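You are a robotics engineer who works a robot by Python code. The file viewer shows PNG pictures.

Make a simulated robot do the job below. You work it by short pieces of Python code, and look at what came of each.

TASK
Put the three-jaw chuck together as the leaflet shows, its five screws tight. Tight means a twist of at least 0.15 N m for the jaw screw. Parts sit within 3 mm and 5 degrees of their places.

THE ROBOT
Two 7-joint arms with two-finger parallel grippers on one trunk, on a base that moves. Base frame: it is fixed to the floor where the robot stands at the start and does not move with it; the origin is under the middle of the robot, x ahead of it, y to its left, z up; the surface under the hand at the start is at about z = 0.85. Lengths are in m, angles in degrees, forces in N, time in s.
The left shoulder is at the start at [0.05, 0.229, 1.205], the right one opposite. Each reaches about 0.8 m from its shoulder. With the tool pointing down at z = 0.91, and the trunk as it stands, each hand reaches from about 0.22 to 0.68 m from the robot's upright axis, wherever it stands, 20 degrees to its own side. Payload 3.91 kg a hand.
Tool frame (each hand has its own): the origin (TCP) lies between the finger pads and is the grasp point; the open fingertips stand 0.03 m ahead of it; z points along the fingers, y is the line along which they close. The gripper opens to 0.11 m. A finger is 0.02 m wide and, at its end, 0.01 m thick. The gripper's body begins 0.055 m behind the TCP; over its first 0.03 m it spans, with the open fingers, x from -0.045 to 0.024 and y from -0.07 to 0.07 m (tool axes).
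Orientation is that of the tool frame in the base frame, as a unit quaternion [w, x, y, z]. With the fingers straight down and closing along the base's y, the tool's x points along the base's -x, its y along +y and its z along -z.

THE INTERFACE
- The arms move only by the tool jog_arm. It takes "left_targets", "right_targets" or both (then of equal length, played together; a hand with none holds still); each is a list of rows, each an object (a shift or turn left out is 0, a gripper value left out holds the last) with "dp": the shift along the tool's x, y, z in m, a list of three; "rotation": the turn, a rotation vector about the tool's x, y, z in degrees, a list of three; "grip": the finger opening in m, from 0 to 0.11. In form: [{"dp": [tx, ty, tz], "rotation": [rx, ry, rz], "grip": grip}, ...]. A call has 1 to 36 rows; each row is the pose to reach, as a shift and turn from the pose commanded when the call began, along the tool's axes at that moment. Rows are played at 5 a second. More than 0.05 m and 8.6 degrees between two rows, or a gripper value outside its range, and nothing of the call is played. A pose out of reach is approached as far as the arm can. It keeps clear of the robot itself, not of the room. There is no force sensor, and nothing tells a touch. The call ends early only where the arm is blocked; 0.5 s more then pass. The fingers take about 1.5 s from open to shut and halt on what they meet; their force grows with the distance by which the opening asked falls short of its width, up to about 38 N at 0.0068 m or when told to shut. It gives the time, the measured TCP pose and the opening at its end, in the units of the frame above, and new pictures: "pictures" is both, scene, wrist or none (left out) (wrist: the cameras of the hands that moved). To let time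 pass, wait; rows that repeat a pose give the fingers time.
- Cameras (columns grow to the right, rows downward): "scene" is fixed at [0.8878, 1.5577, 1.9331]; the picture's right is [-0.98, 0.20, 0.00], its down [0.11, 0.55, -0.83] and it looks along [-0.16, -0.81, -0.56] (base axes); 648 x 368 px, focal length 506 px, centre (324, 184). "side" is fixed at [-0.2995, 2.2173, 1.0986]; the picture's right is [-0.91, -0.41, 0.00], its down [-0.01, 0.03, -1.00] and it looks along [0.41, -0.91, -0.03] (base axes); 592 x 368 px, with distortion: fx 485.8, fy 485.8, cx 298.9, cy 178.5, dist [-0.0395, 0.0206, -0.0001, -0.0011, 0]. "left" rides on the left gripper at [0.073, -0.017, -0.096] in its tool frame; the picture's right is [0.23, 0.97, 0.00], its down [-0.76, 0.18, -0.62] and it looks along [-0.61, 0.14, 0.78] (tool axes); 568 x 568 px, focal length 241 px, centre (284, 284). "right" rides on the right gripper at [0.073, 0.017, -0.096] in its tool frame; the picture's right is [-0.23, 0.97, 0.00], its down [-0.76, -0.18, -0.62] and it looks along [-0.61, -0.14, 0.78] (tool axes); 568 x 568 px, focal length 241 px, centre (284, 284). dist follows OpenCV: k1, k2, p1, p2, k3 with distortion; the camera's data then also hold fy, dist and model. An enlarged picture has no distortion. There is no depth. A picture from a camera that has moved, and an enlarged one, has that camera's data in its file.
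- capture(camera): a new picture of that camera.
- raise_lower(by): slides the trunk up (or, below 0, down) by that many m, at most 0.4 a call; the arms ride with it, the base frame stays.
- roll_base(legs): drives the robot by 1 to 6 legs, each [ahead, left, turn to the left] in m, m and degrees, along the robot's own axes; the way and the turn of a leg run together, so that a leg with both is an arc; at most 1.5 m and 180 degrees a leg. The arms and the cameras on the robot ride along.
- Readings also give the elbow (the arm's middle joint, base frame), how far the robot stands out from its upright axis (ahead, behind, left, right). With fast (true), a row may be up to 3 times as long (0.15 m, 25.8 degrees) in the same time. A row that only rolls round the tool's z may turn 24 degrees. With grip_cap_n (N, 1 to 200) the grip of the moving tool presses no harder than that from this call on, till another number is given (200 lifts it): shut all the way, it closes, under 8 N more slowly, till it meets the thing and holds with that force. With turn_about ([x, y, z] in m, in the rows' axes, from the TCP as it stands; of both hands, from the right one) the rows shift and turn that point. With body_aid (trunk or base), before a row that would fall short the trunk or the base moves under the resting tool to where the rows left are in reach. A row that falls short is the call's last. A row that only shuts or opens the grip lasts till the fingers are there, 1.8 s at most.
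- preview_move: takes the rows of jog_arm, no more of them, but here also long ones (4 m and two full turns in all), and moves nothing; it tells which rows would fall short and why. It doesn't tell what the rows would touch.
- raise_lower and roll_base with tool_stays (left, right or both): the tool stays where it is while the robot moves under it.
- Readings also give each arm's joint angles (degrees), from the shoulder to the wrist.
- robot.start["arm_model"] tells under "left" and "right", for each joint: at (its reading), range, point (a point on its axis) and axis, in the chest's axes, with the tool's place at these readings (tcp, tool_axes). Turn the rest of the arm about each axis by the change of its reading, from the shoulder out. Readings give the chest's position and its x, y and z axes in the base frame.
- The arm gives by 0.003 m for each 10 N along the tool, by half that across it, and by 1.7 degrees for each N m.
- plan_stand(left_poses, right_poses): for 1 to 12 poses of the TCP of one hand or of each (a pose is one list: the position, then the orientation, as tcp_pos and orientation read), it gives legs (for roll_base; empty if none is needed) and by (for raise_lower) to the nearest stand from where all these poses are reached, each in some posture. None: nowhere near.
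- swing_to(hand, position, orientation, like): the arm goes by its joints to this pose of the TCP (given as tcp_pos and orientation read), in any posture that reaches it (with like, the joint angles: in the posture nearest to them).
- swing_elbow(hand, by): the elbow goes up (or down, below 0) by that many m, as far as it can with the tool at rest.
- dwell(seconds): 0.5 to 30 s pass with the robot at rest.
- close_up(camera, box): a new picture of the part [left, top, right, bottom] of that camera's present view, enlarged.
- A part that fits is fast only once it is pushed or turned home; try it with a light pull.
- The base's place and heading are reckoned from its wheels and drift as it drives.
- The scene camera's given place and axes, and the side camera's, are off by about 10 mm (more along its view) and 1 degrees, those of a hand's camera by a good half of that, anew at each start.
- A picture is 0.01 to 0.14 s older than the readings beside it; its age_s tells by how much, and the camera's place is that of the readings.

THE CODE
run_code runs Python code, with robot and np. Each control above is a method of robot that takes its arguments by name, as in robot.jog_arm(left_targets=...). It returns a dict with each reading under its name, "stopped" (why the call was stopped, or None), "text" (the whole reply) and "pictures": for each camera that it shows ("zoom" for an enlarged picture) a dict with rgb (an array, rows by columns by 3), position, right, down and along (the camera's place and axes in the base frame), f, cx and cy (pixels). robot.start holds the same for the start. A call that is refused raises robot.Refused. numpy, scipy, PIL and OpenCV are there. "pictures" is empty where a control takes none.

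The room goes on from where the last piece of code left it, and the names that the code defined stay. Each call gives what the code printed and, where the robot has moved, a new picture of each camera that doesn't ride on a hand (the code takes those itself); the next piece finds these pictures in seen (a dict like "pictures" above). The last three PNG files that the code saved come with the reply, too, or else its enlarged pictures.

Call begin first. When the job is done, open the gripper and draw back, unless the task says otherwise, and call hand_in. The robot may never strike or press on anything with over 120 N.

Request:
begin()

```text
The code runs in /workdir/runs/start0.
time: 0.0
left_tcp_pos: [0.315, 0.1606, 1.1701]
left_orientation: [0.0, -0.001, 1.0, 0.0]
left_grip_width: 0.1099
left_joint angles: [102.9, 46.7, -70.5, 125.8, -64.9, 107.3, -95.3]
left_elbow: [0.2715, 0.4423, 1.262]
right_tcp_pos: [0.4024, -0.108, 1.1632]
right_orientation: [0.0, 0.002, 1.0, 0.001]
right_grip_width: 0.1101
right_joint angles: [105.3, 33.6, -81.0, 105.6, -72.5, 103.1, -104.8]
right_elbow: [0.3095, -0.3826, 1.2764]
trunk travel left (down, up): [-0.425, 0.078]
robot x, y, heading: [0.0029, 0.0008, 0.1]
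stands out: [0.447, 0.295, 0.508, 0.445]
chest position: [-0.0006, 0.0005, 1.2058]
chest axes: [[1.0, 0.0, 0.0], [0.0, 1.0, 0.0], [0.0, 0.0, 1.0]]
at 0 s; pictures: scene, side
```

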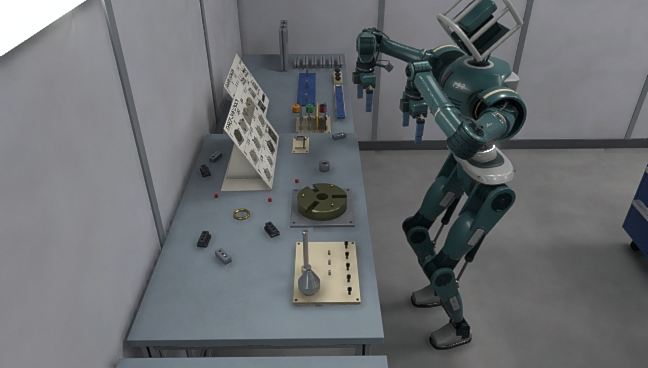

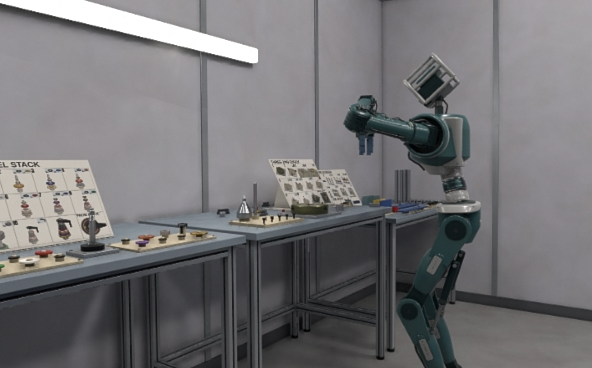

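```python
from PIL import Image
import os
print(os.getcwd())
def save(p,name):
    Image.fromarray(np.asarray(p['rgb']).astype(np.uint8)).save(name)
r=robot.capture(camera='left'); save(r['pictures']['left'],'l.png'); print(r['text']); print({k:v for k,v in r['pictures']['left'].items() if k!='rgb'})
r=robot.capture(camera='right'); save(r['pictures']['right'],'r.png')
r=robot.close_up(camera='scene',box=[180,120,400,320]); save(r['pictures']['zoom'],'z.png')
print(robot.start['arm_model'])
print(robot.start.keys())
```

```text
/workdir/runs/start0
taken
{'position': array([0.2406, 0.1433, 1.2658]), 'right': array([-0.2296,  0.9733, -0.0011]), 'down': array([0.7613, 0.1802, 0.6229]), 'along': array([ 0.6064,  0.1421, -0.7823]), 'f': 240.8, 'cx': 284.0, 'cy': 284.0, 'age_s': 0.043}
{'left': {'at': [102.91, 46.68, -70.45, 125.81, -64.88, 107.33, -95.34], 'range': [[-66.0, 170.0], [-23.0, 147.0], [-147.0, 147.0], [2.0, 144.0], [-164.0, 164.0], [-115.0, 115.0], [-172.0, 172.0]], 'point': [[0.05, 0.1646, 0.0], [0.05, 0.229, 0.0], [0.1122, 0.2967, 0.0143], [0.2692, 0.4416, 0.0571], [0.2956, 0.3547, 0.0939], [0.314, 0.1609, 0.1549], [0.314, 0.1608, 0.0999]], 'axis': [[0.0, -1.0, 0.0], [-0.2234, 0.0, 0.9747], [-0.6687, -0.7276, -0.1533], [0.4479, -0.2296, -0.8641], [-0.0901, 0.95, -0.2991], [0.9955, 0.0943, -0.0003], [0.0001, 0.0013, 1.0]], 'slides': [False, False, False, False, False, False, False], 'tcp': [0.314, 0.1606, -0.0351], 'tool_axes': [[-1.0, -0.0012, 0.0001], [-0.0012, 1.0, -0.0013], [-0.0001, -0.0013, -1.0]]}, 'right': {'at': [105.34, 33.64, -80.98, 105.6, -72.53, 103.06, -104.84], 'range': [[-66.0, 170.0], [-23.0, 147.0], [-147.0, 147.0], [2.0, 144.0], [-164.0, 164.0], [-115.0, 115.0], [-172.0, 172.0]], 'point': [[0.05, -0.1646, 0.0], [0.05, -0.229, 0.0], [0.1247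, -0.2805, 0.0205], [0.3086, -0.3843, 0.0742], [0.3509, -0.3002, 0.1017], [0.4024, -0.1083, 0.1478], [0.4023, -0.1083, 0.0928]], 'axis': [[0.0, -1.0, 0.0], [0.2646, 0.0, -0.9644], [0.8029, -0.554, 0.2203], [-0.3451, -0.1306, 0.9294], [0.2523, 0.9409, 0.2259], [-0.9659, 0.2588, 0.0007], [-0.0007, 0.0001, -1.0]], 'slides': [False, False, False, False, False, False, False], 'tcp': [0.4022, -0.1082, -0.0422], 'tool_axes': [[-1.0, 0.0029, 0.0007], [0.0029, 1.0, 0.0001], [-0.0007, 0.0001, -1.0]]}}
dict_keys(['stopped', 'text', 'time', 'left_tcp_pos', 'left_orientation', 'left_grip_width', 'left_joint angles', 'left_elbow', 'right_tcp_pos', 'right_orientation', 'right_grip_width', 'right_joint angles', 'right_elbow', 'trunk travel left (down, up)', 'robot x, y, heading', 'stands out', 'chest position', 'chest axes', 'pictures', 'arm_model'])
at 0 s; pictures: l.png, r.png, z.png
```

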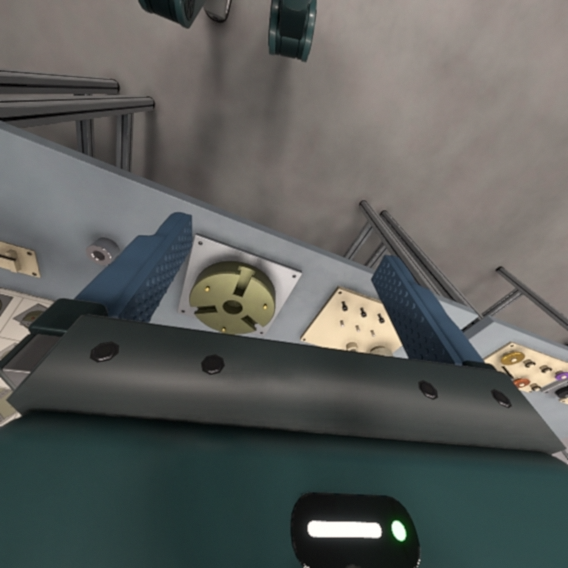

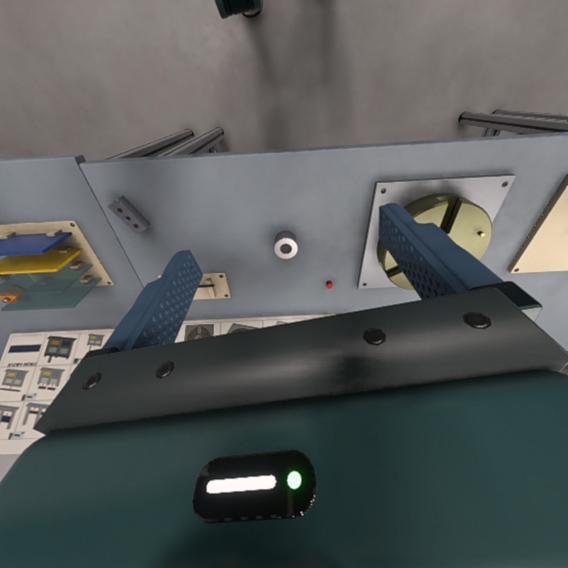

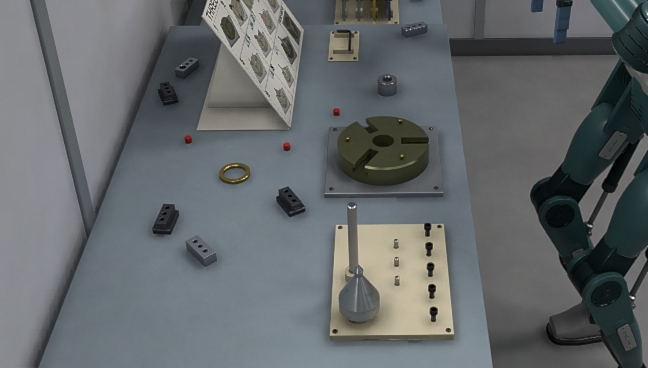

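```python
from scipy.spatial.transform import Rotation as Rot
import cv2, time
np.set_printoptions(precision=4,suppress=True)
def ray(p,u,v):
    d=np.array(p['along'])+np.array(p['right'])*(u-p['cx'])/p['f']+np.array(p['down'])*(v-p['cy'])/p['f']
    return np.array(p['position']),d/np.linalg.norm(d)
def onz(p,u,v,z):
    o,d=ray(p,u,v); return o+d*(z-o[2])/d[2]
def proj(p,X):
    d=np.array(X)-np.array(p['position']); z=d@np.array(p['along'])
    return np.array([p['cx']+p['f']*(d@np.array(p['right']))/z,p['cy']+p['f']*(d@np.array(p['down']))/z])
S=robot.start['pictures']['scene']
for n,(u,v) in dict(chuck=(322,205),leafL=(271,190),leafLb=(221,190),ring=(241,214),plateNear=(360,302),plate2=(294,302),plate3=(356,241),nut=(324,168),keyst=(301,146),j1=(272,231),j2=(204,240),j3=(223,258),j4=(205,172),j5=(215,158),j6=(339,137),tabc=(384,338),tabc2=(128,340),r1=(297,181),r2=(269,200),r3=(216,196)).items():
    print(n,onz(S,u,v,0.85))
r=robot.close_up(camera='side',box=[225,140,385,240]); save(r['pictures']['zoom'],'z.png')
r=robot.close_up(camera='scene',box=[210,40,370,200]); save(r['pictures']['zoom'],'z2.png')
r=robot.close_up(camera='scene',box=[275,220,385,310]); save(r['pictures']['zoom'],'z3.png')
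```

```text
chuck [0.6099 0.1298 0.85  ]
leafL [0.7788 0.0004 0.85  ]
leafLb [ 0.9621 -0.0362  0.85  ]
ring [0.898 0.126 0.85 ]
plateNear [0.5929 0.602  0.85  ]
plate2 [0.7763 0.5654 0.85  ]
plate3 [0.539  0.3444 0.85  ]
nut [ 0.5546 -0.1109  0.85  ]
keyst [ 0.6167 -0.3018  0.85  ]
j1 [0.8021 0.2399 0.85  ]
j2 [1.0254 0.2422 0.85  ]
j3 [0.9674 0.3415 0.85  ]
j4 [ 1.0201 -0.174   0.85  ]
j5 [ 0.9792 -0.2738  0.85  ]
j6 [ 0.44   -0.3472  0.85  ]
tabc [0.5628 0.7357 0.85  ]
tabc2 [1.2219 0.6106 0.85  ]
r1 [ 0.6743 -0.0402  0.85  ]
r2 [0.793  0.0622 0.85  ]
r3 [ 0.9813 -0.0008  0.85  ]
at 0 s; pictures: z.png, z2.png, z3.png
```

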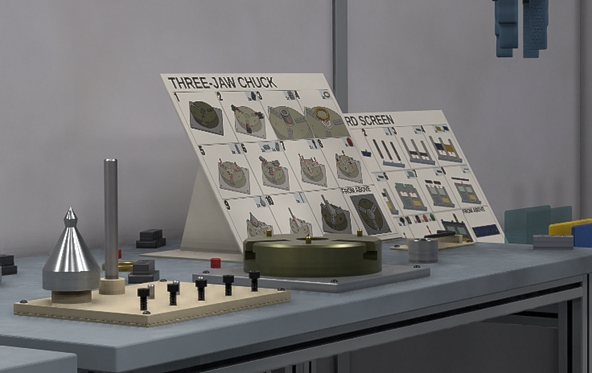

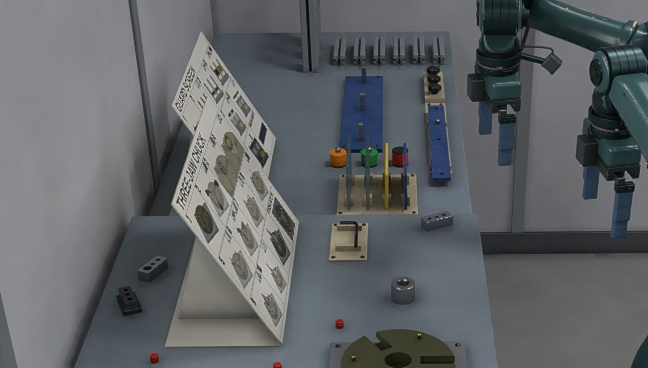

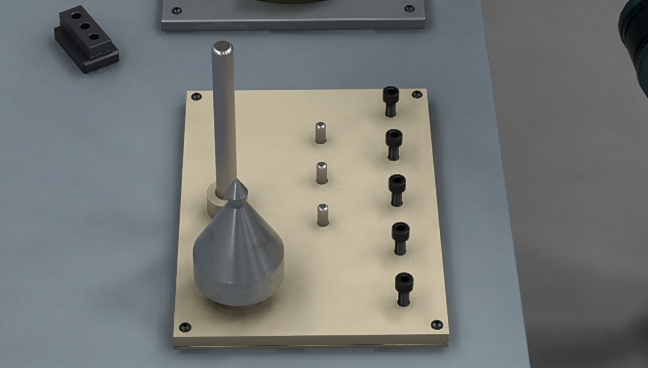

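```python
ST={'r':robot.start}
def q2R(q): return Rot.from_quat([q[1],q[2],q[3],q[0]]).as_matrix()
def R2q(R):
    q=Rot.from_matrix(R).as_quat(); return [float(q[3]),float(q[0]),float(q[1]),float(q[2])]
def upd(r):
    if 'left_tcp_pos' in r: ST['r']=r
    return r
def pose(h):
    r=ST['r']; return np.array(r[h+'_tcp_pos']),q2R(r[h+'_orientation'])
CMD={h:pose(h) for h in('left','right')}
def sync(h=None):
    for k in ([h] if h else ['left','right']): CMD[k]=pose(k)
def Rz(a): return Rot.from_euler('z',a,degrees=True).as_matrix()
def Ry(a): return Rot.from_euler('y',a,degrees=True).as_matrix()
def Rx(a): return Rot.from_euler('x',a,degrees=True).as_matrix()
RD=np.diag([-1.,1.,-1.])
def down(yaw=0,pitch=0): return Rz(yaw)@Ry(-pitch)@RD   # pitch>0: fingers tilt forward
def mkrows(h,wps,step=0.04,astep=8):
    p0,R0=CMD[h]; rows=[]; poses=[]; pa,Ra=p0,R0
    for w in wps:
        pb=pa if w[0] is None else np.array(w[0],float); Rb=Ra if w[1] is None else w[1]
        g=w[2] if len(w)>2 else None
        rv=Rot.from_matrix(Ra.T@Rb).as_rotvec()
        n=max(1,int(np.ceil(np.linalg.norm(pb-pa)/step-1e-6)),int(np.ceil(np.degrees(np.linalg.norm(rv))/astep-1e-6)))
        for i in range(1,n+1):
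            p=pa+(pb-pa)*i/n; R=Ra@Rot.from_rotvec(rv*i/n).as_matrix()
            poses.append((p,R,g))
        pa,Ra=pb,Rb
    return poses
def torows(h,poses):
    p0,R0=CMD[h]; rows=[]
    for p,R,g in poses:
        d={'dp':[float(x) for x in R0.T@(p-p0)],'rotation':[float(x) for x in np.degrees(Rot.from_matrix(R0.T@R).as_rotvec())]}
        if g is not None: d['grip']=float(g)
        rows.append(d)
    return rows
def play(h,poses,verbose=True,**kw):
    while poses:
        # keep each call's total turn under 170 degrees
        n=0
        while n<min(36,len(poses)) and np.degrees(Rot.from_matrix(CMD[h][1].T@poses[n][1]).magnitude())<170: n+=1
        ch,poses=poses[:n],poses[n:]
        r=upd(robot.jog_arm(**{h+'_targets':torows(h,ch)},**kw))
        CMD[h]=(ch[-1][0],ch[-1][1])
        if r['stopped']:
            print('STOPPED',r['stopped']); print(r['text']); sync(h); return r
    if verbose: stat(h)
    return r
def stat(h):
    p,R=pose(h); e=np.degrees(Rot.from_matrix(R@CMD[h][1].T).as_rotvec())
    print(h,'t',ST['r']['time'],'p',p,'err mm',np.round((p-CMD[h][0])*1000,1),'rot',np.round(e,1),'g',ST['r'][h+'_grip_width'],'j',ST['r'][h+'_joint angles'])
def go(h,p=None,R=None,g=None,step=0.04,astep=8,**kw): return play(h,mkrows(h,[(p,R,g)],step,astep),**kw)
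def path(h,wps,step=0.04,astep=8,**kw): return play(h,mkrows(h,wps,step,astep),**kw)
def prev(h,wps):
    r=robot.preview_move(**{h+'_targets':torows(h,[(np.array(w[0],float),w[1],None) for w in wps])}); print(r['text']); return r
def cap(c,name=None):
    p=robot.capture(camera=c)['pictures'][c]
    if name: save(p,name)
    return p
def zoom(c,box,name=None,rot=False):
    p=robot.close_up(camera=c,box=[int(b) for b in box])['pictures']['zoom']
    if name:
        a=np.asarray(p['rgb']).astype(np.uint8)
        Image.fromarray(a[::-1,::-1] if rot else a).save(name)
    return p
prev('right',[([0.60,-0.15,1.12],down(-11,60))])
prev('right',[([0.60,-0.15,1.15],down(-11,50))])
```

```text
every row is in reach
every row is in reach
at 0 s; pictures: scene, side
```

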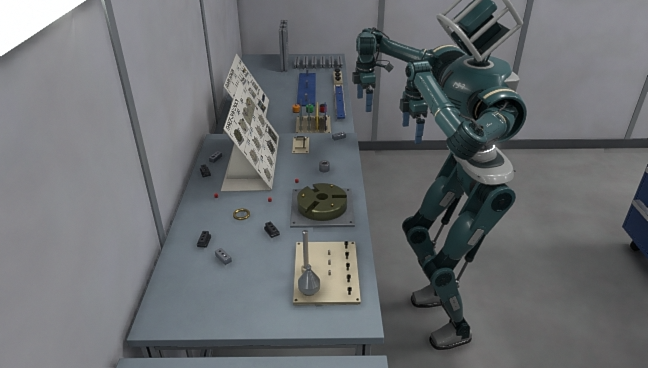

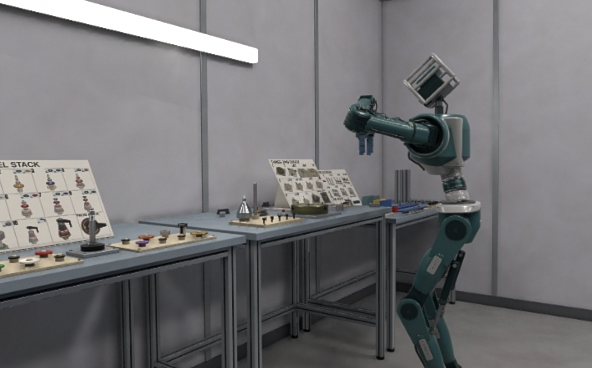

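```python
go('right',[0.63,-0.17,1.10],down(-11,62))
p=cap('right','r.png')
```

```text
right t 2.1 p [ 0.6286 -0.1686  1.1008] err mm [-1.4  1.4  0.8] rot [-0.1  0.2 -0. ] g 0.1101 j [94.0, 35.8, -97.9, 99.4, -150.0, 73.3, -92.1]
at 2 s; pictures: scene, side, r.png
```

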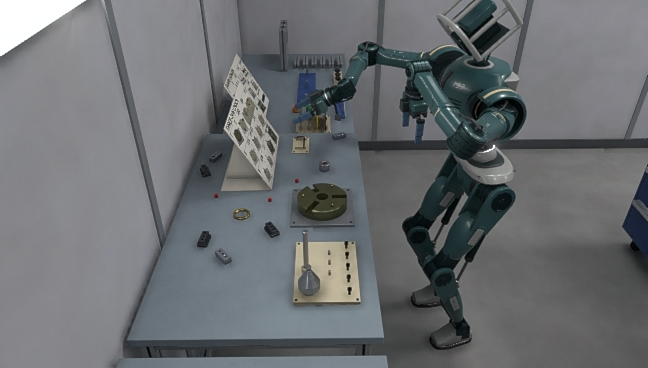

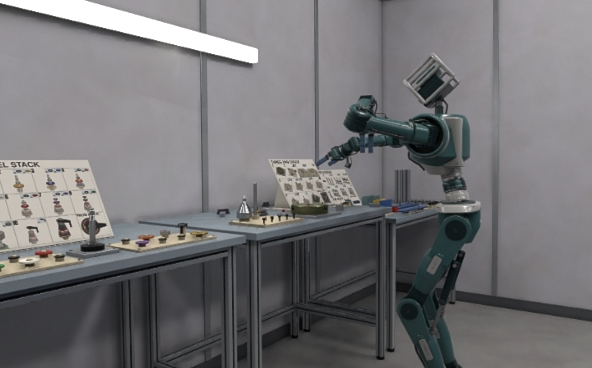

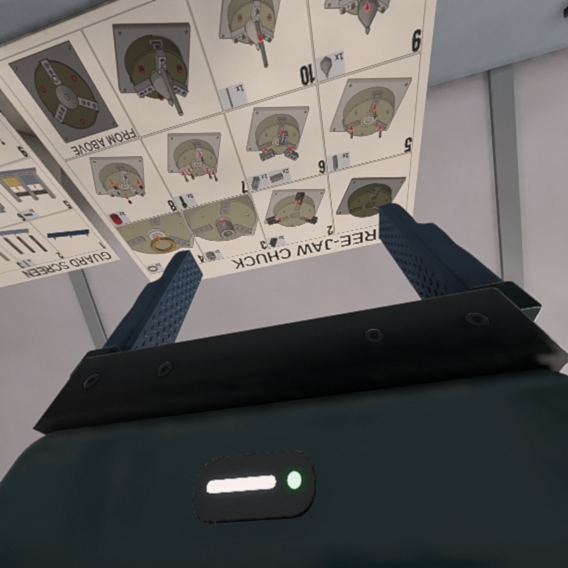

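```python
go('right',[0.66,-0.17,1.13],down(-11,48))
p=cap('right','r.png'); PL=p
```

```text
right t 3.0 p [ 0.6596 -0.1687  1.1301] err mm [-0.4  1.3  0.1] rot [-0.1  0.2 -0.1] g 0.1101 j [98.5, 30.5, -93.3, 83.5, -127.2, 72.3, -109.5]
at 3 s; pictures: scene, side, r.png
```

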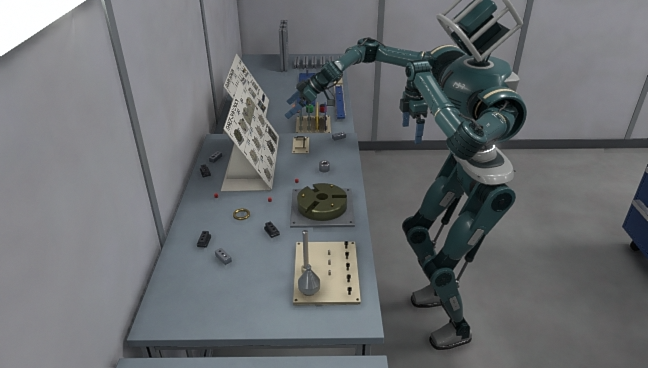

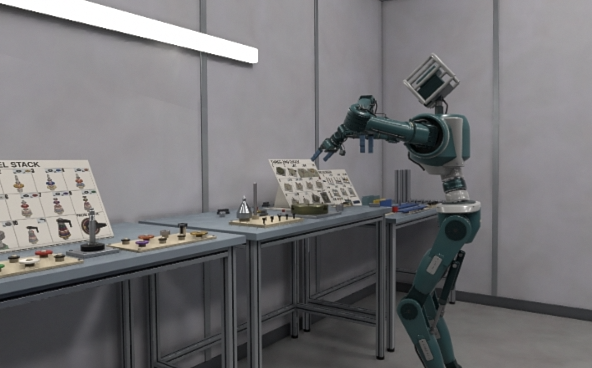

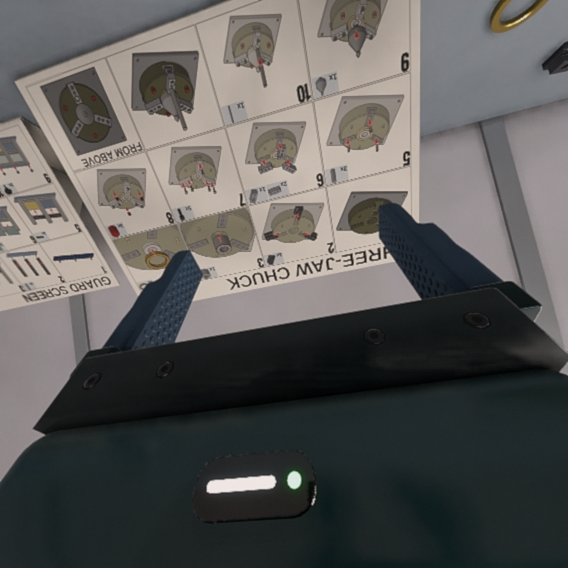

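```python
go('right',[0.70,-0.17,1.17],down(-11,48))
p=cap('right','r.png'); PL2=p
```

```text
right t 3.8 p [ 0.6981 -0.1681  1.17  ] err mm [-1.9  1.9  0. ] rot [-0.  -0.   0.1] g 0.1101 j [100.9, 24.2, -91.4, 69.0, -122.7, 70.4, -118.9]
at 4 s; pictures: scene, side, r.png
```

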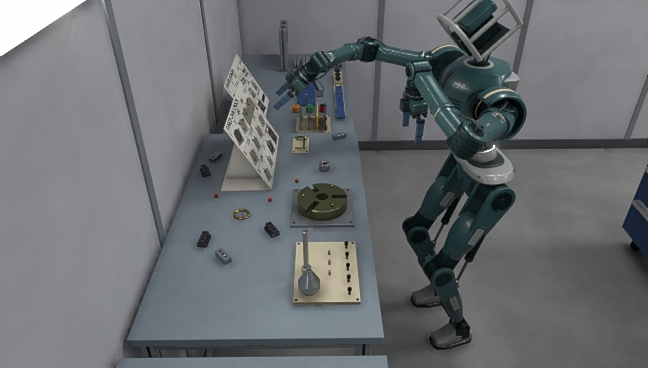

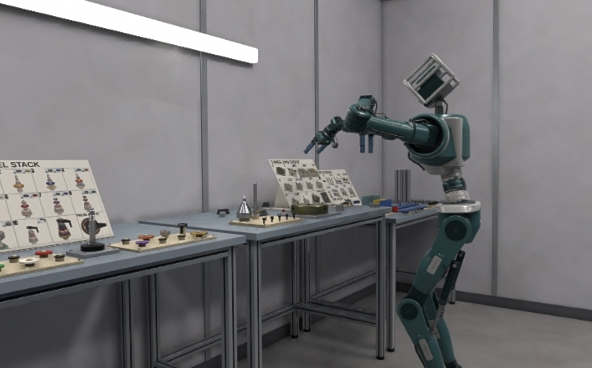

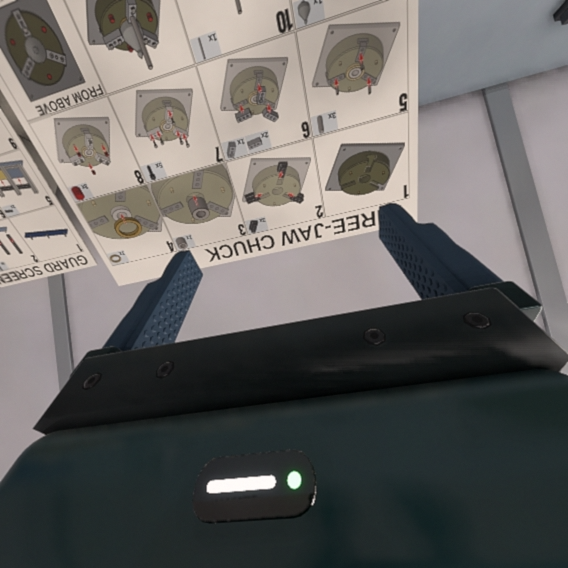

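```python
def tri(obs):
    A=np.zeros((3,3));b=np.zeros(3)
    for p,u,v in obs:
        o,d=ray(p,u,v); M=np.eye(3)-np.outer(d,d); A+=M;b+=M@o
    X=np.linalg.solve(A,b); return X,[float(np.round(np.linalg.norm(proj(p,X)-[u,v]),2)) for p,u,v in obs]
def gray(p): return cv2.cvtColor(np.asarray(p['rgb']).astype(np.uint8),cv2.COLOR_RGB2GRAY)
sift=cv2.SIFT_create()
def matches(p1,p2,m1=None,m2=None,ratio=0.75):
    k1,d1=sift.detectAndCompute(gray(p1),m1);k2,d2=sift.detectAndCompute(gray(p2),m2)
    ms=cv2.BFMatcher().knnMatch(d1,d2,k=2)
    g=[m for m,n in ms if m.distance<ratio*n.distance]
    return np.array([k1[m.queryIdx].pt for m in g]),np.array([k2[m.trainIdx].pt for m in g])
m=np.zeros((568,568),np.uint8); m[:250,80:420]=255
a,b=matches(PL,PL2,m,m)
H,inl=cv2.findHomography(a,b,cv2.RANSAC,1.0); a=a[inl.ravel()>0];b=b[inl.ravel()>0]
X=np.array([tri([(PL,*u),(PL2,*v)])[0] for u,v in zip(a,b)]); c=X.mean(0); n=np.linalg.svd(X-c)[2][2]; n=n*np.sign(n[2]); print(len(X),c,n)
LC,LN=c,n; LU=np.cross([0,0,1],n); LU/=np.linalg.norm(LU); LV=np.cross(LN,LU)
print(LU,LV)
def onplane(p,u,v,c,n):
    o,d=ray(p,u,v); return o+d*((c-o)@n)/(d@n)
def rect(p,c,ex,ey,w,h,res):
    # ex right, ey up in the output
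    W,Hh=int(w/res),int(h/res)
    xs=(np.arange(W)-W/2+.5)*res; ys=-(np.arange(Hh)-Hh/2+.5)*res
    P=np.array(c)+xs[None,:,None]*np.array(ex)+ys[:,None,None]*np.array(ey)-np.array(p['position'])
    z=P@np.array(p['along']); u=p['cx']+p['f']*(P@np.array(p['right']))/z; v=p['cy']+p['f']*(P@np.array(p['down']))/z
    return cv2.remap(np.asarray(p['rgb']).astype(np.uint8),(u-.5).astype(np.float32),(v-.5).astype(np.float32),cv2.INTER_CUBIC)
def panel(cam,p,u,v,name,size=0.10):
    c=onplane(p,u,v,LC,LN)
    cs=np.array([proj(p,c+sx*LU*size/2+sy*LV*size/2) for sx in(-1,1) for sy in(-1,1)])
    lo=cs.min(0);hi=cs.max(0); m=(lo+hi)/2; s=(hi-lo).max()/2
    m=np.clip(m,s,568-s)
    z=zoom(cam,[m[0]-s,m[1]-s,m[0]+s,m[1]+s])
    im=rect(z,c,LU,LV,size,size,size/800); Image.fromarray(im).save(name); return im
panel('right',PL2,365,172,'p1.png');panel('right',PL2,278,190,'p2.png');panel('right',PL2,197,205,'p3.png')
```

```text
164 [ 0.7993 -0.2263  0.9877] [-0.8469  0.1754  0.502 ]
[-0.2028 -0.9792  0.    ] [ 0.4916 -0.1018  0.8649]
at 4 s; pictures: p1.png, p2.png, p3.png
```

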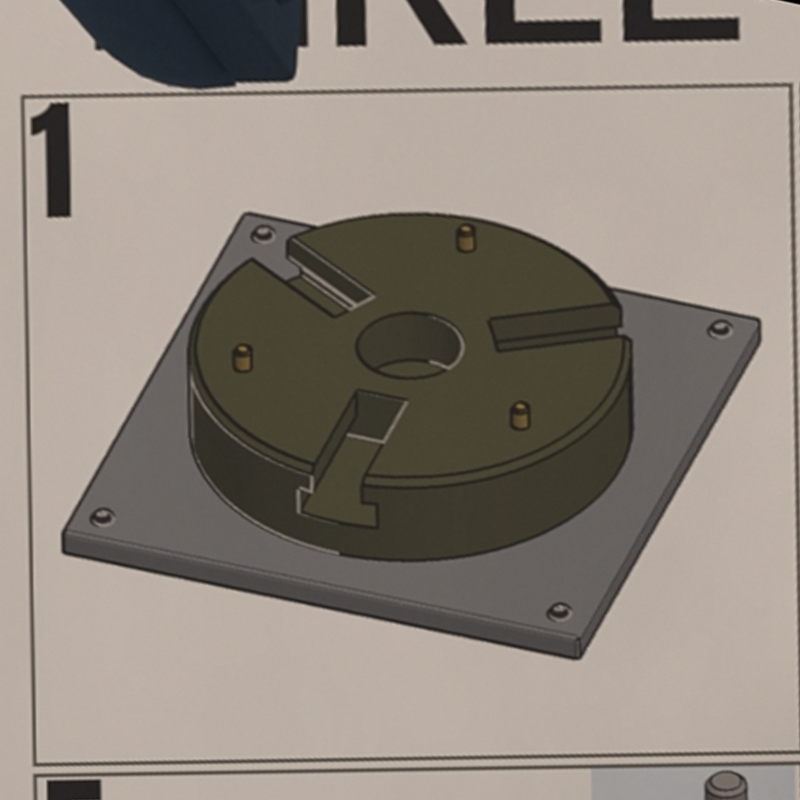

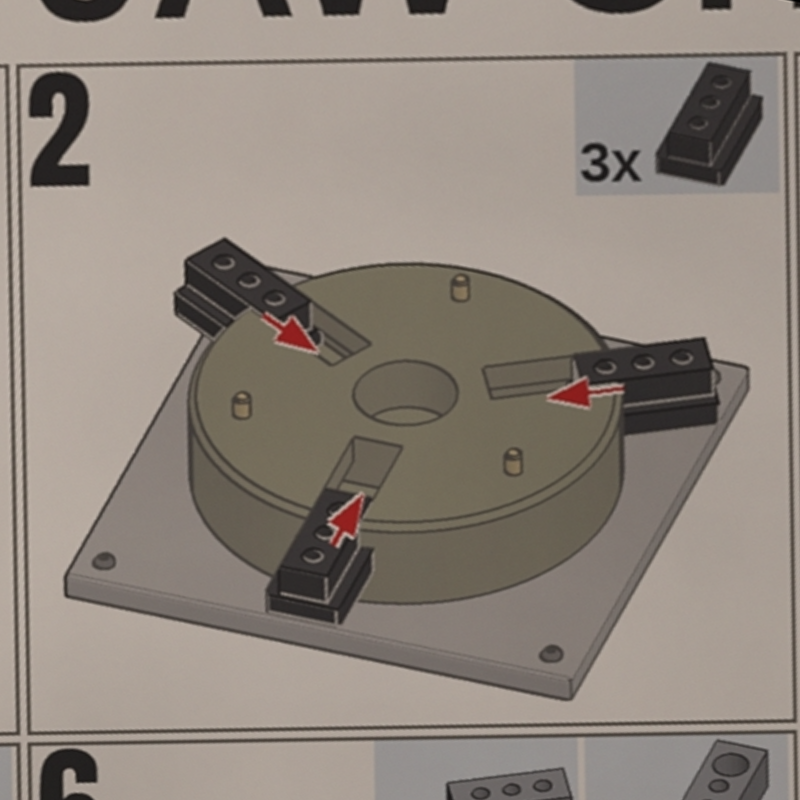

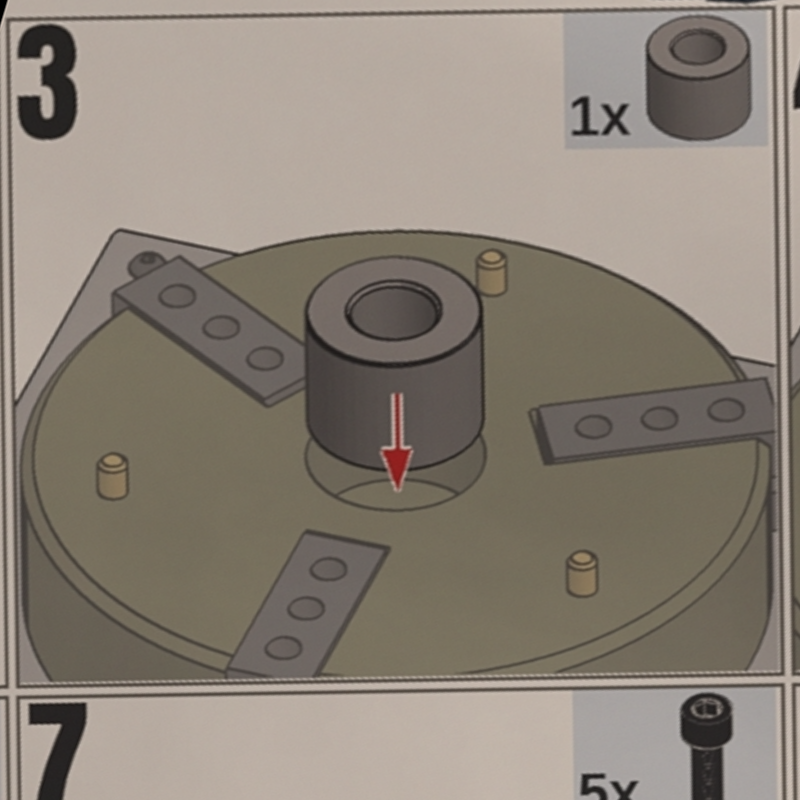

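```python
panel('right',PL2,122,220,'p4.png');panel('right',PL2,362,65,'p5.png');panel('right',PL2,254,96,'p6.png')
```

```text
at 4 s; pictures: p4.png, p5.png, p6.png
```

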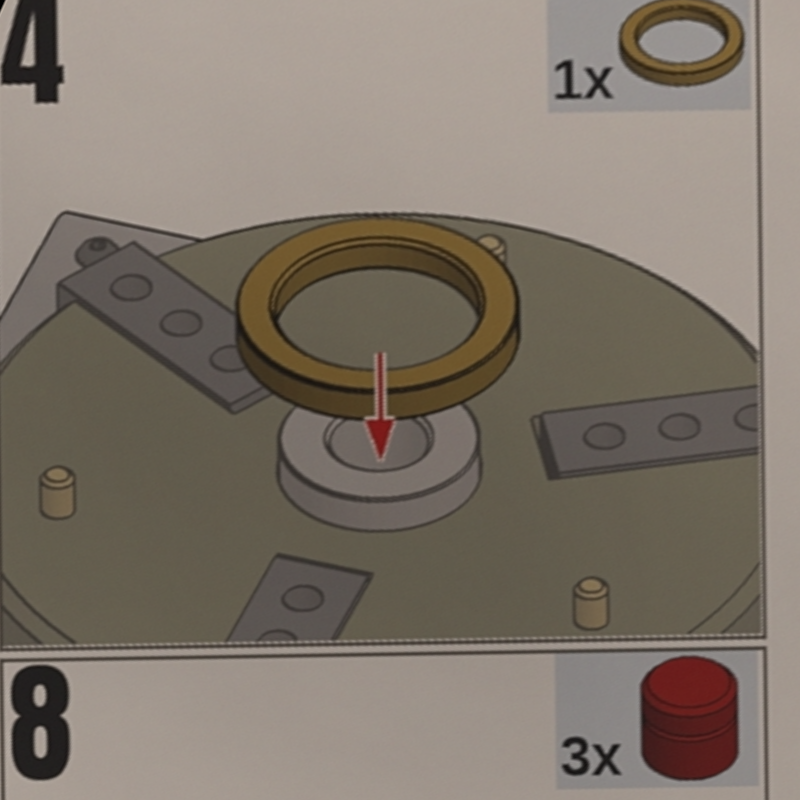

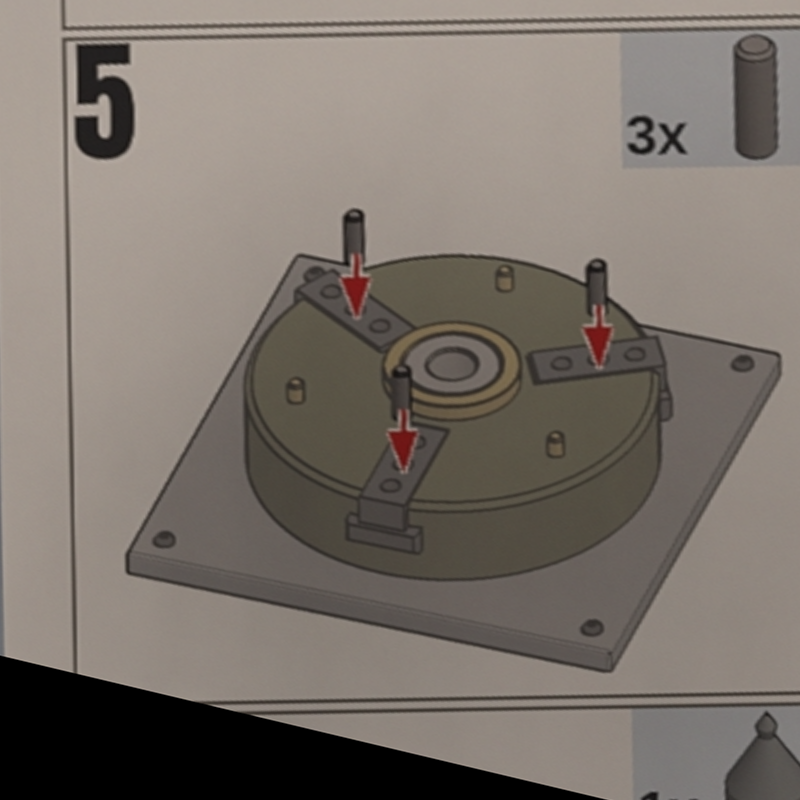

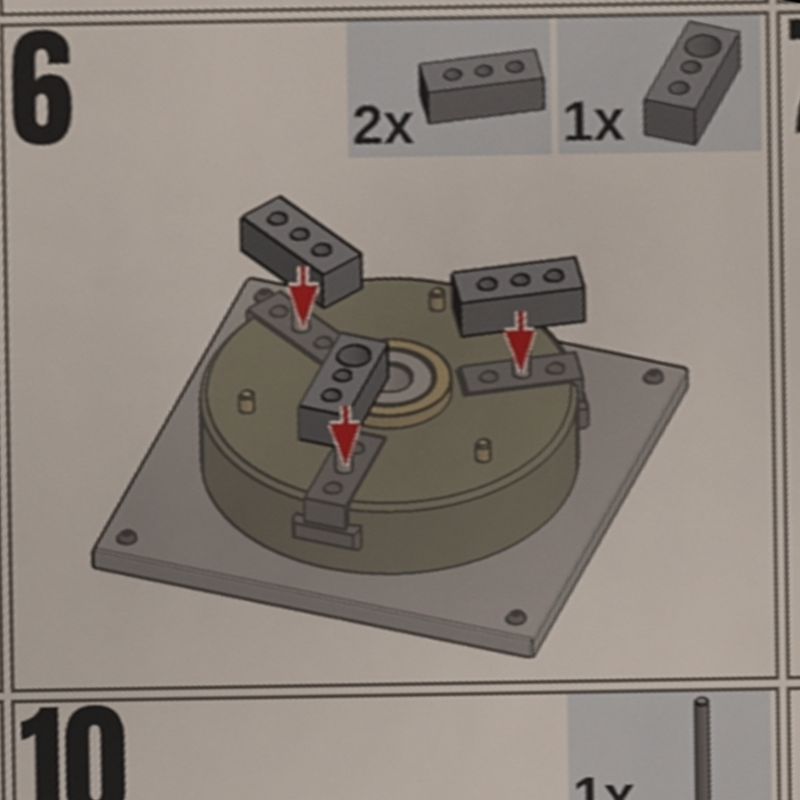

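```python
panel('right',PL2,163,125,'p7.png');panel('right',PL2,83,152,'p8.png')
go('right',[0.65,-0.18,1.08],down(-11,45))
PL3=cap('right','r.png')
```

```text
right t 4.8 p [ 0.649  -0.1813  1.0794] err mm [-1.  -1.3 -0.6] rot [ 0.  -0.1  0.1] g 0.1101 j [94.3, 33.1, -95.0, 86.2, -128.9, 69.9, -107.4]
at 5 s; pictures: scene, side, p7.png, p8.png, r.png
```

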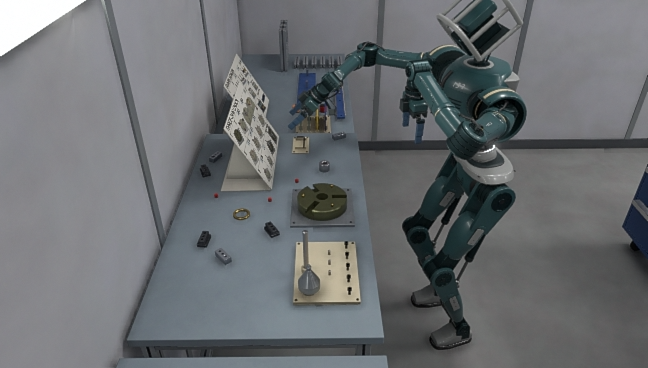

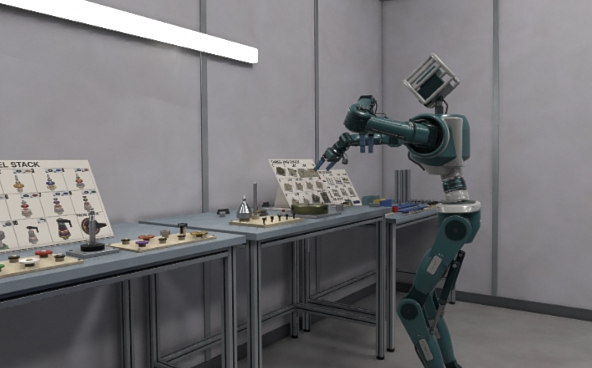

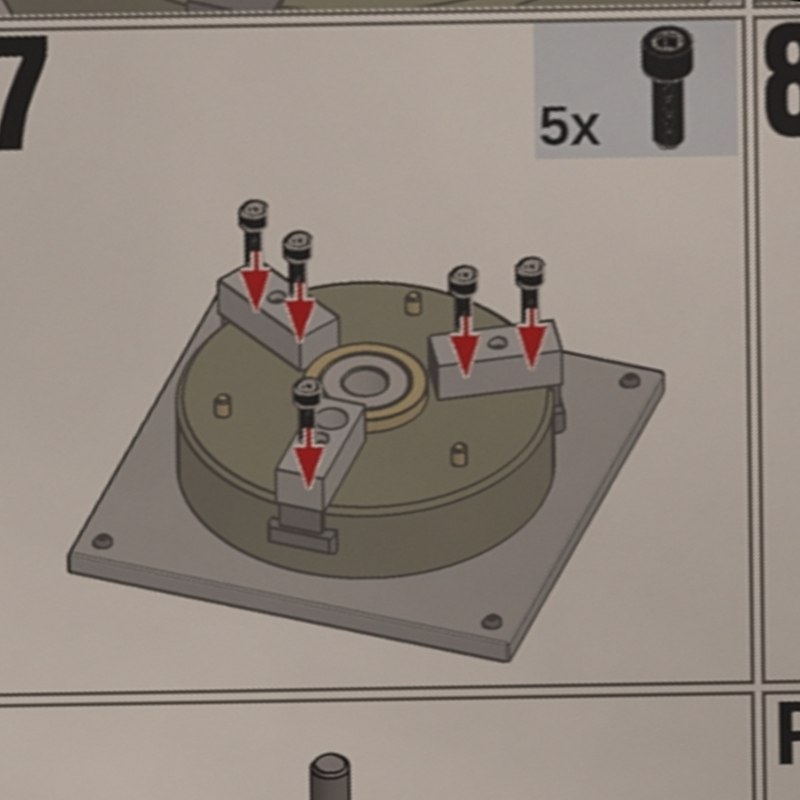

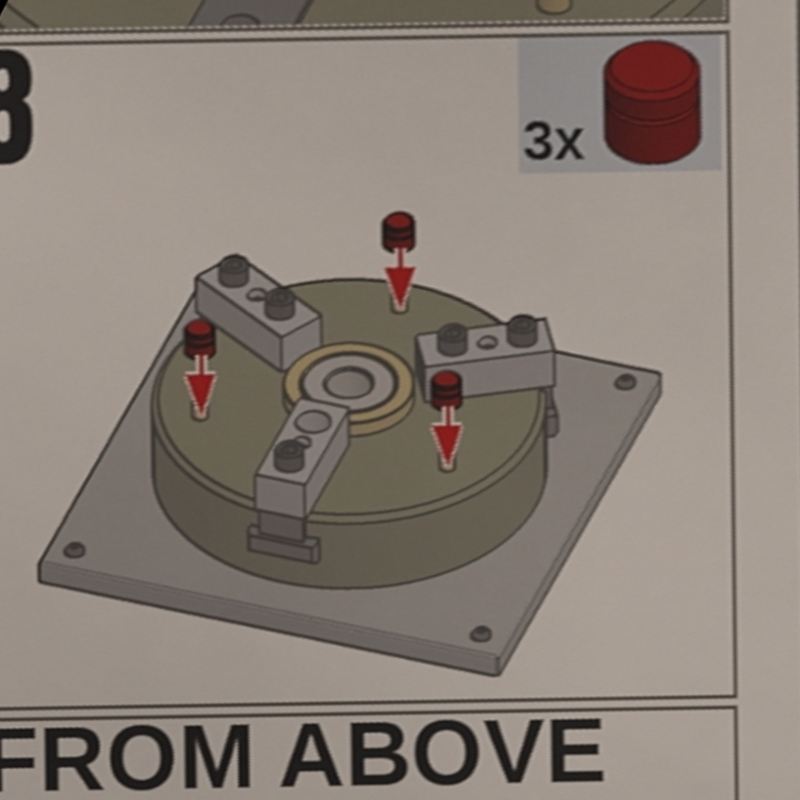

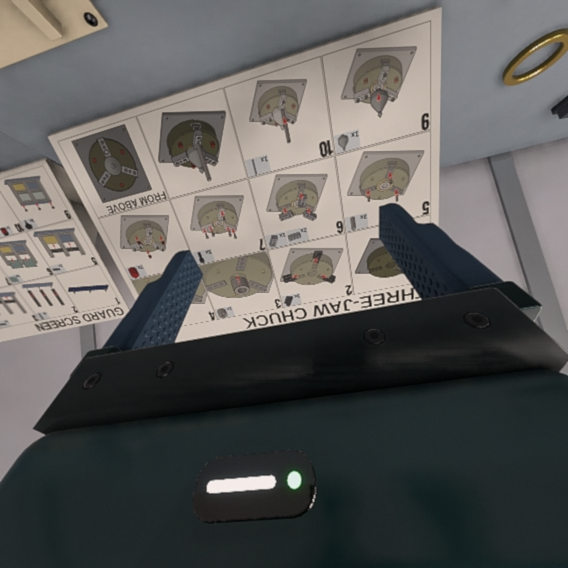

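```python
panel('right',PL3,378,90,'p9.png',0.11);panel('right',PL3,280,120,'p10.png',0.11);panel('right',PL3,190,147,'p11.png',0.11)
```

```text
at 5 s; pictures: p9.png, p10.png, p11.png
```

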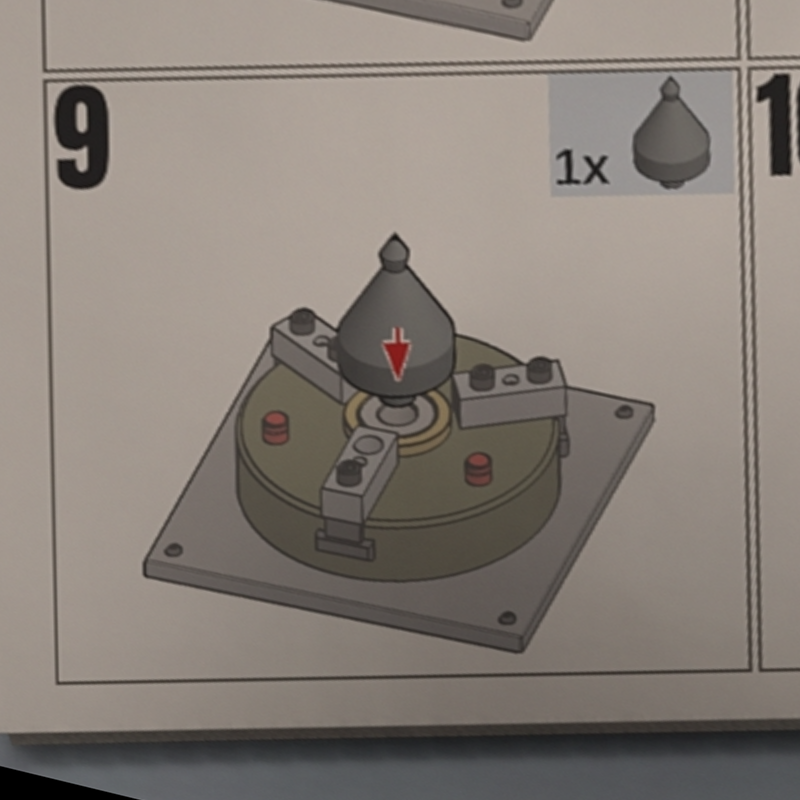

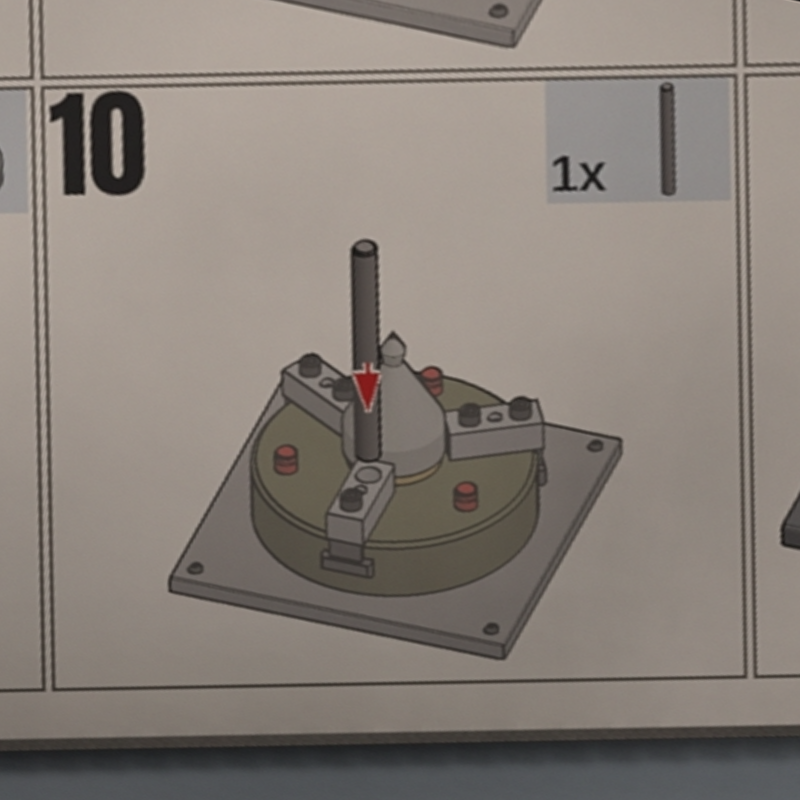

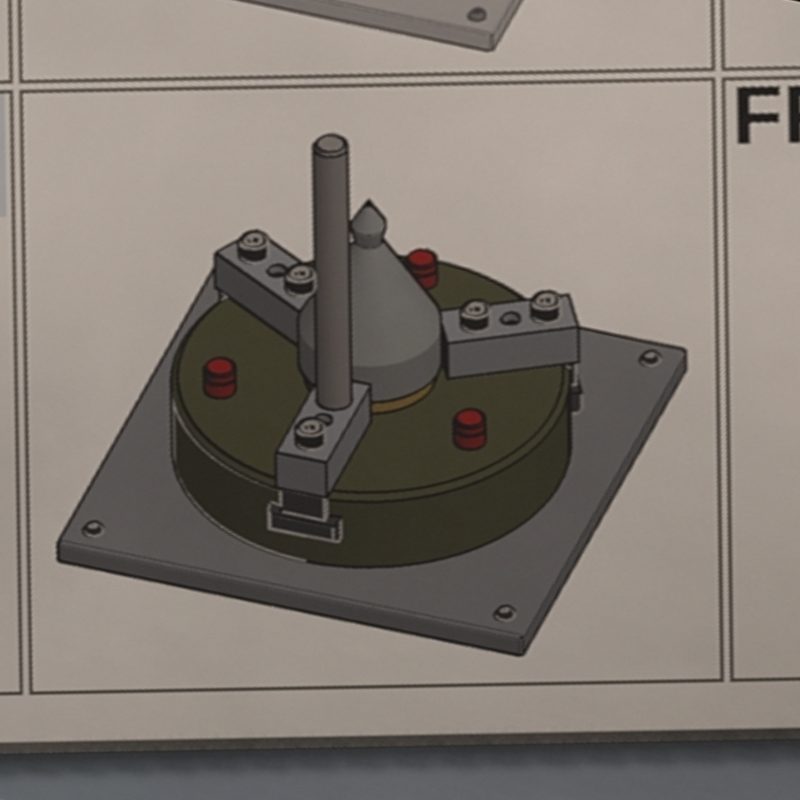

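```python
panel('right',PL3,110,168,'p12.png',0.10)
zoom('scene',[190,140,300,270],'z.png');zoom('scene',[280,125,370,235],'z2.png')
```

```text
at 5 s; pictures: p12.png, z.png, z2.png
```

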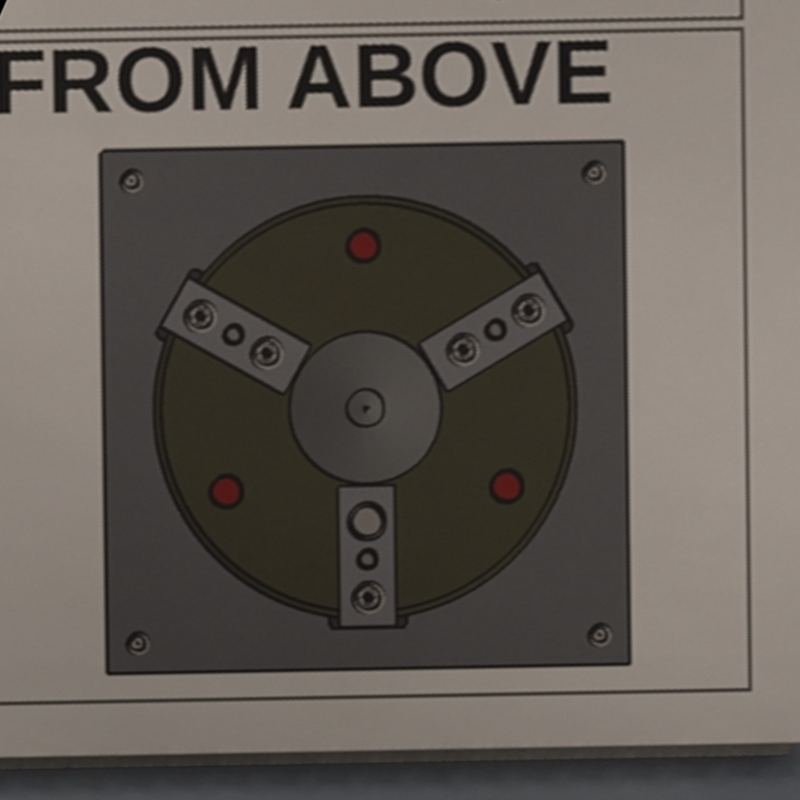

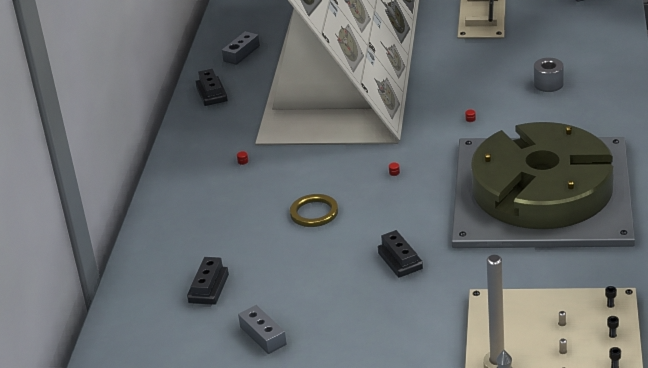

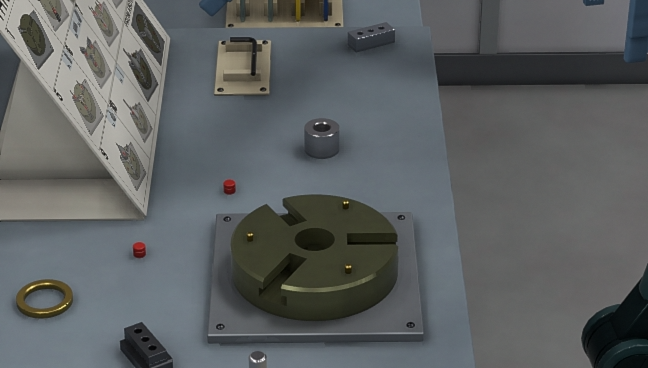

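```python
print({k:v for k,v in ST['r'].items() if k not in('text','pictures')})
go('right',[0.52,-0.22,1.02],down(-11,0))
go('left',[0.56,0.15,1.02],down(-11,0))
PR=cap('right','r.png'); PLf=cap('left','l.png')
```

```text
{'stopped': None, 'time': 4.8, 'left_tcp_pos': [0.3149, 0.1606, 1.1702], 'left_orientation': [0.0, -0.001, 1.0, 0.0], 'left_grip_width': 0.1099, 'left_joint angles': [102.9, 46.7, -70.4, 125.8, -64.9, 107.3, -95.3], 'left_elbow': [0.2715, 0.4423, 1.262], 'right_tcp_pos': [0.649, -0.1813, 1.0794], 'right_orientation': [0.382, 0.088, 0.919, -0.036], 'right_grip_width': 0.1101, 'right_joint angles': [94.3, 33.1, -95.0, 86.2, -128.9, 69.9, -107.4], 'right_elbow': [0.3197, -0.3843, 1.2225], "right joints allow a turn about the tool's z of": [310.0, -70.0], 'trunk travel left (down, up)': [-0.425, 0.078], 'robot x, y, heading': [0.0029, 0.0008, 0.1], 'stands out': [0.689, 0.295, 0.508, 0.446], 'chest position': [-0.0007, 0.0005, 1.2058], 'chest axes': [[1.0, 0.0, 0.0001], [0.0, 1.0, 0.0], [-0.0001, 0.0, 1.0]]}
right t 6.3 p [ 0.5187 -0.219   1.0184] err mm [-1.3  1.  -1.6] rot [ 0.2 -0.   0.2] g 0.1101 j [91.3, 41.7, -91.3, 87.2, -88.8, 89.6, -123.8]
left t 8.4 p [0.5585 0.1515 1.0197] err mm [-1.5  1.5 -0.3] rot [-0.1  0.1  0.1] g 0.1099 j [88.8, 26.8, -86.8, 72.5, -91.5, 92.2, -145.2]
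at 8 s; pictures: scene, side, r.png, l.png
```

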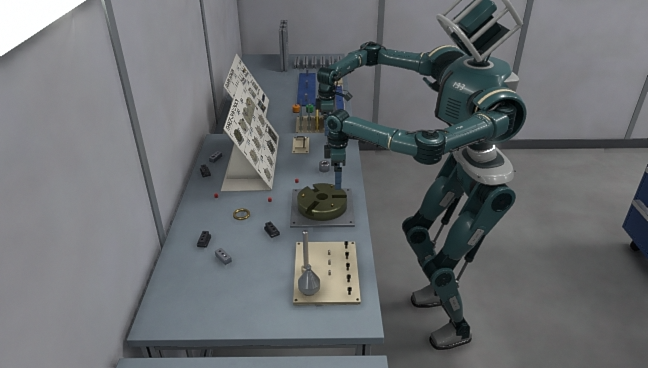

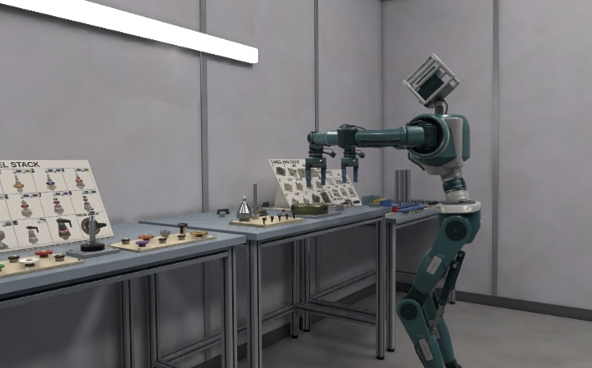

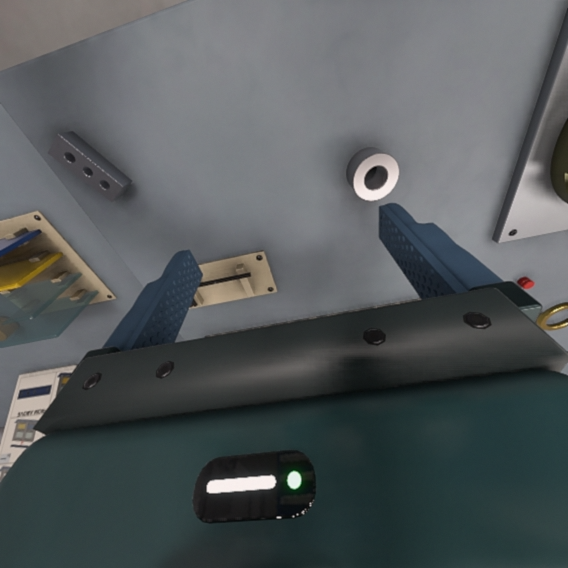

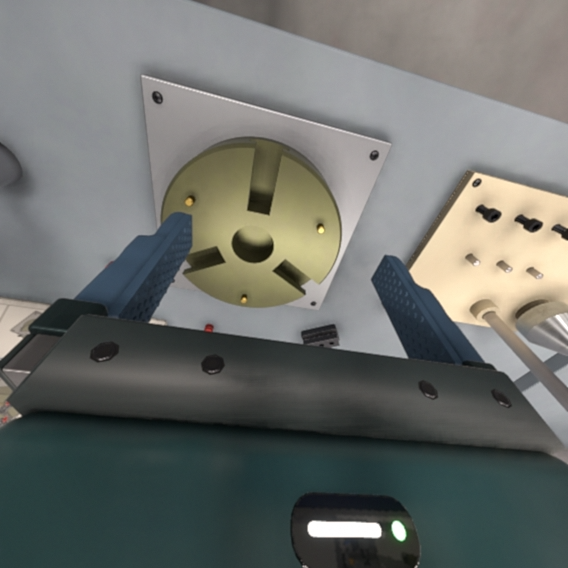

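```python
zoom('side',[230,170,530,368],'z.png');zoom('scene',[340,130,540,360],'z2.png')
go('right',[0.60,-0.27,1.00],down(-11,0))
PR2=cap('right'); u=proj(PR2,[0.62,-0.30,0.86]); print(u)
zoom('right',[u[0]-80,u[1]-80,u[0]+80,u[1]+80],'z3.png',rot=True)
```

```text
right t 9.5 p [ 0.5995 -0.2697  0.9998] err mm [-0.5  0.3 -0.2] rot [0.1 0.1 0.2] g 0.1101 j [89.0, 33.0, -91.2, 58.4, -89.6, 88.1, -143.9]
[266.1338 222.8032]
at 9 s; pictures: scene, side, z.png, z2.png, z3.png
```

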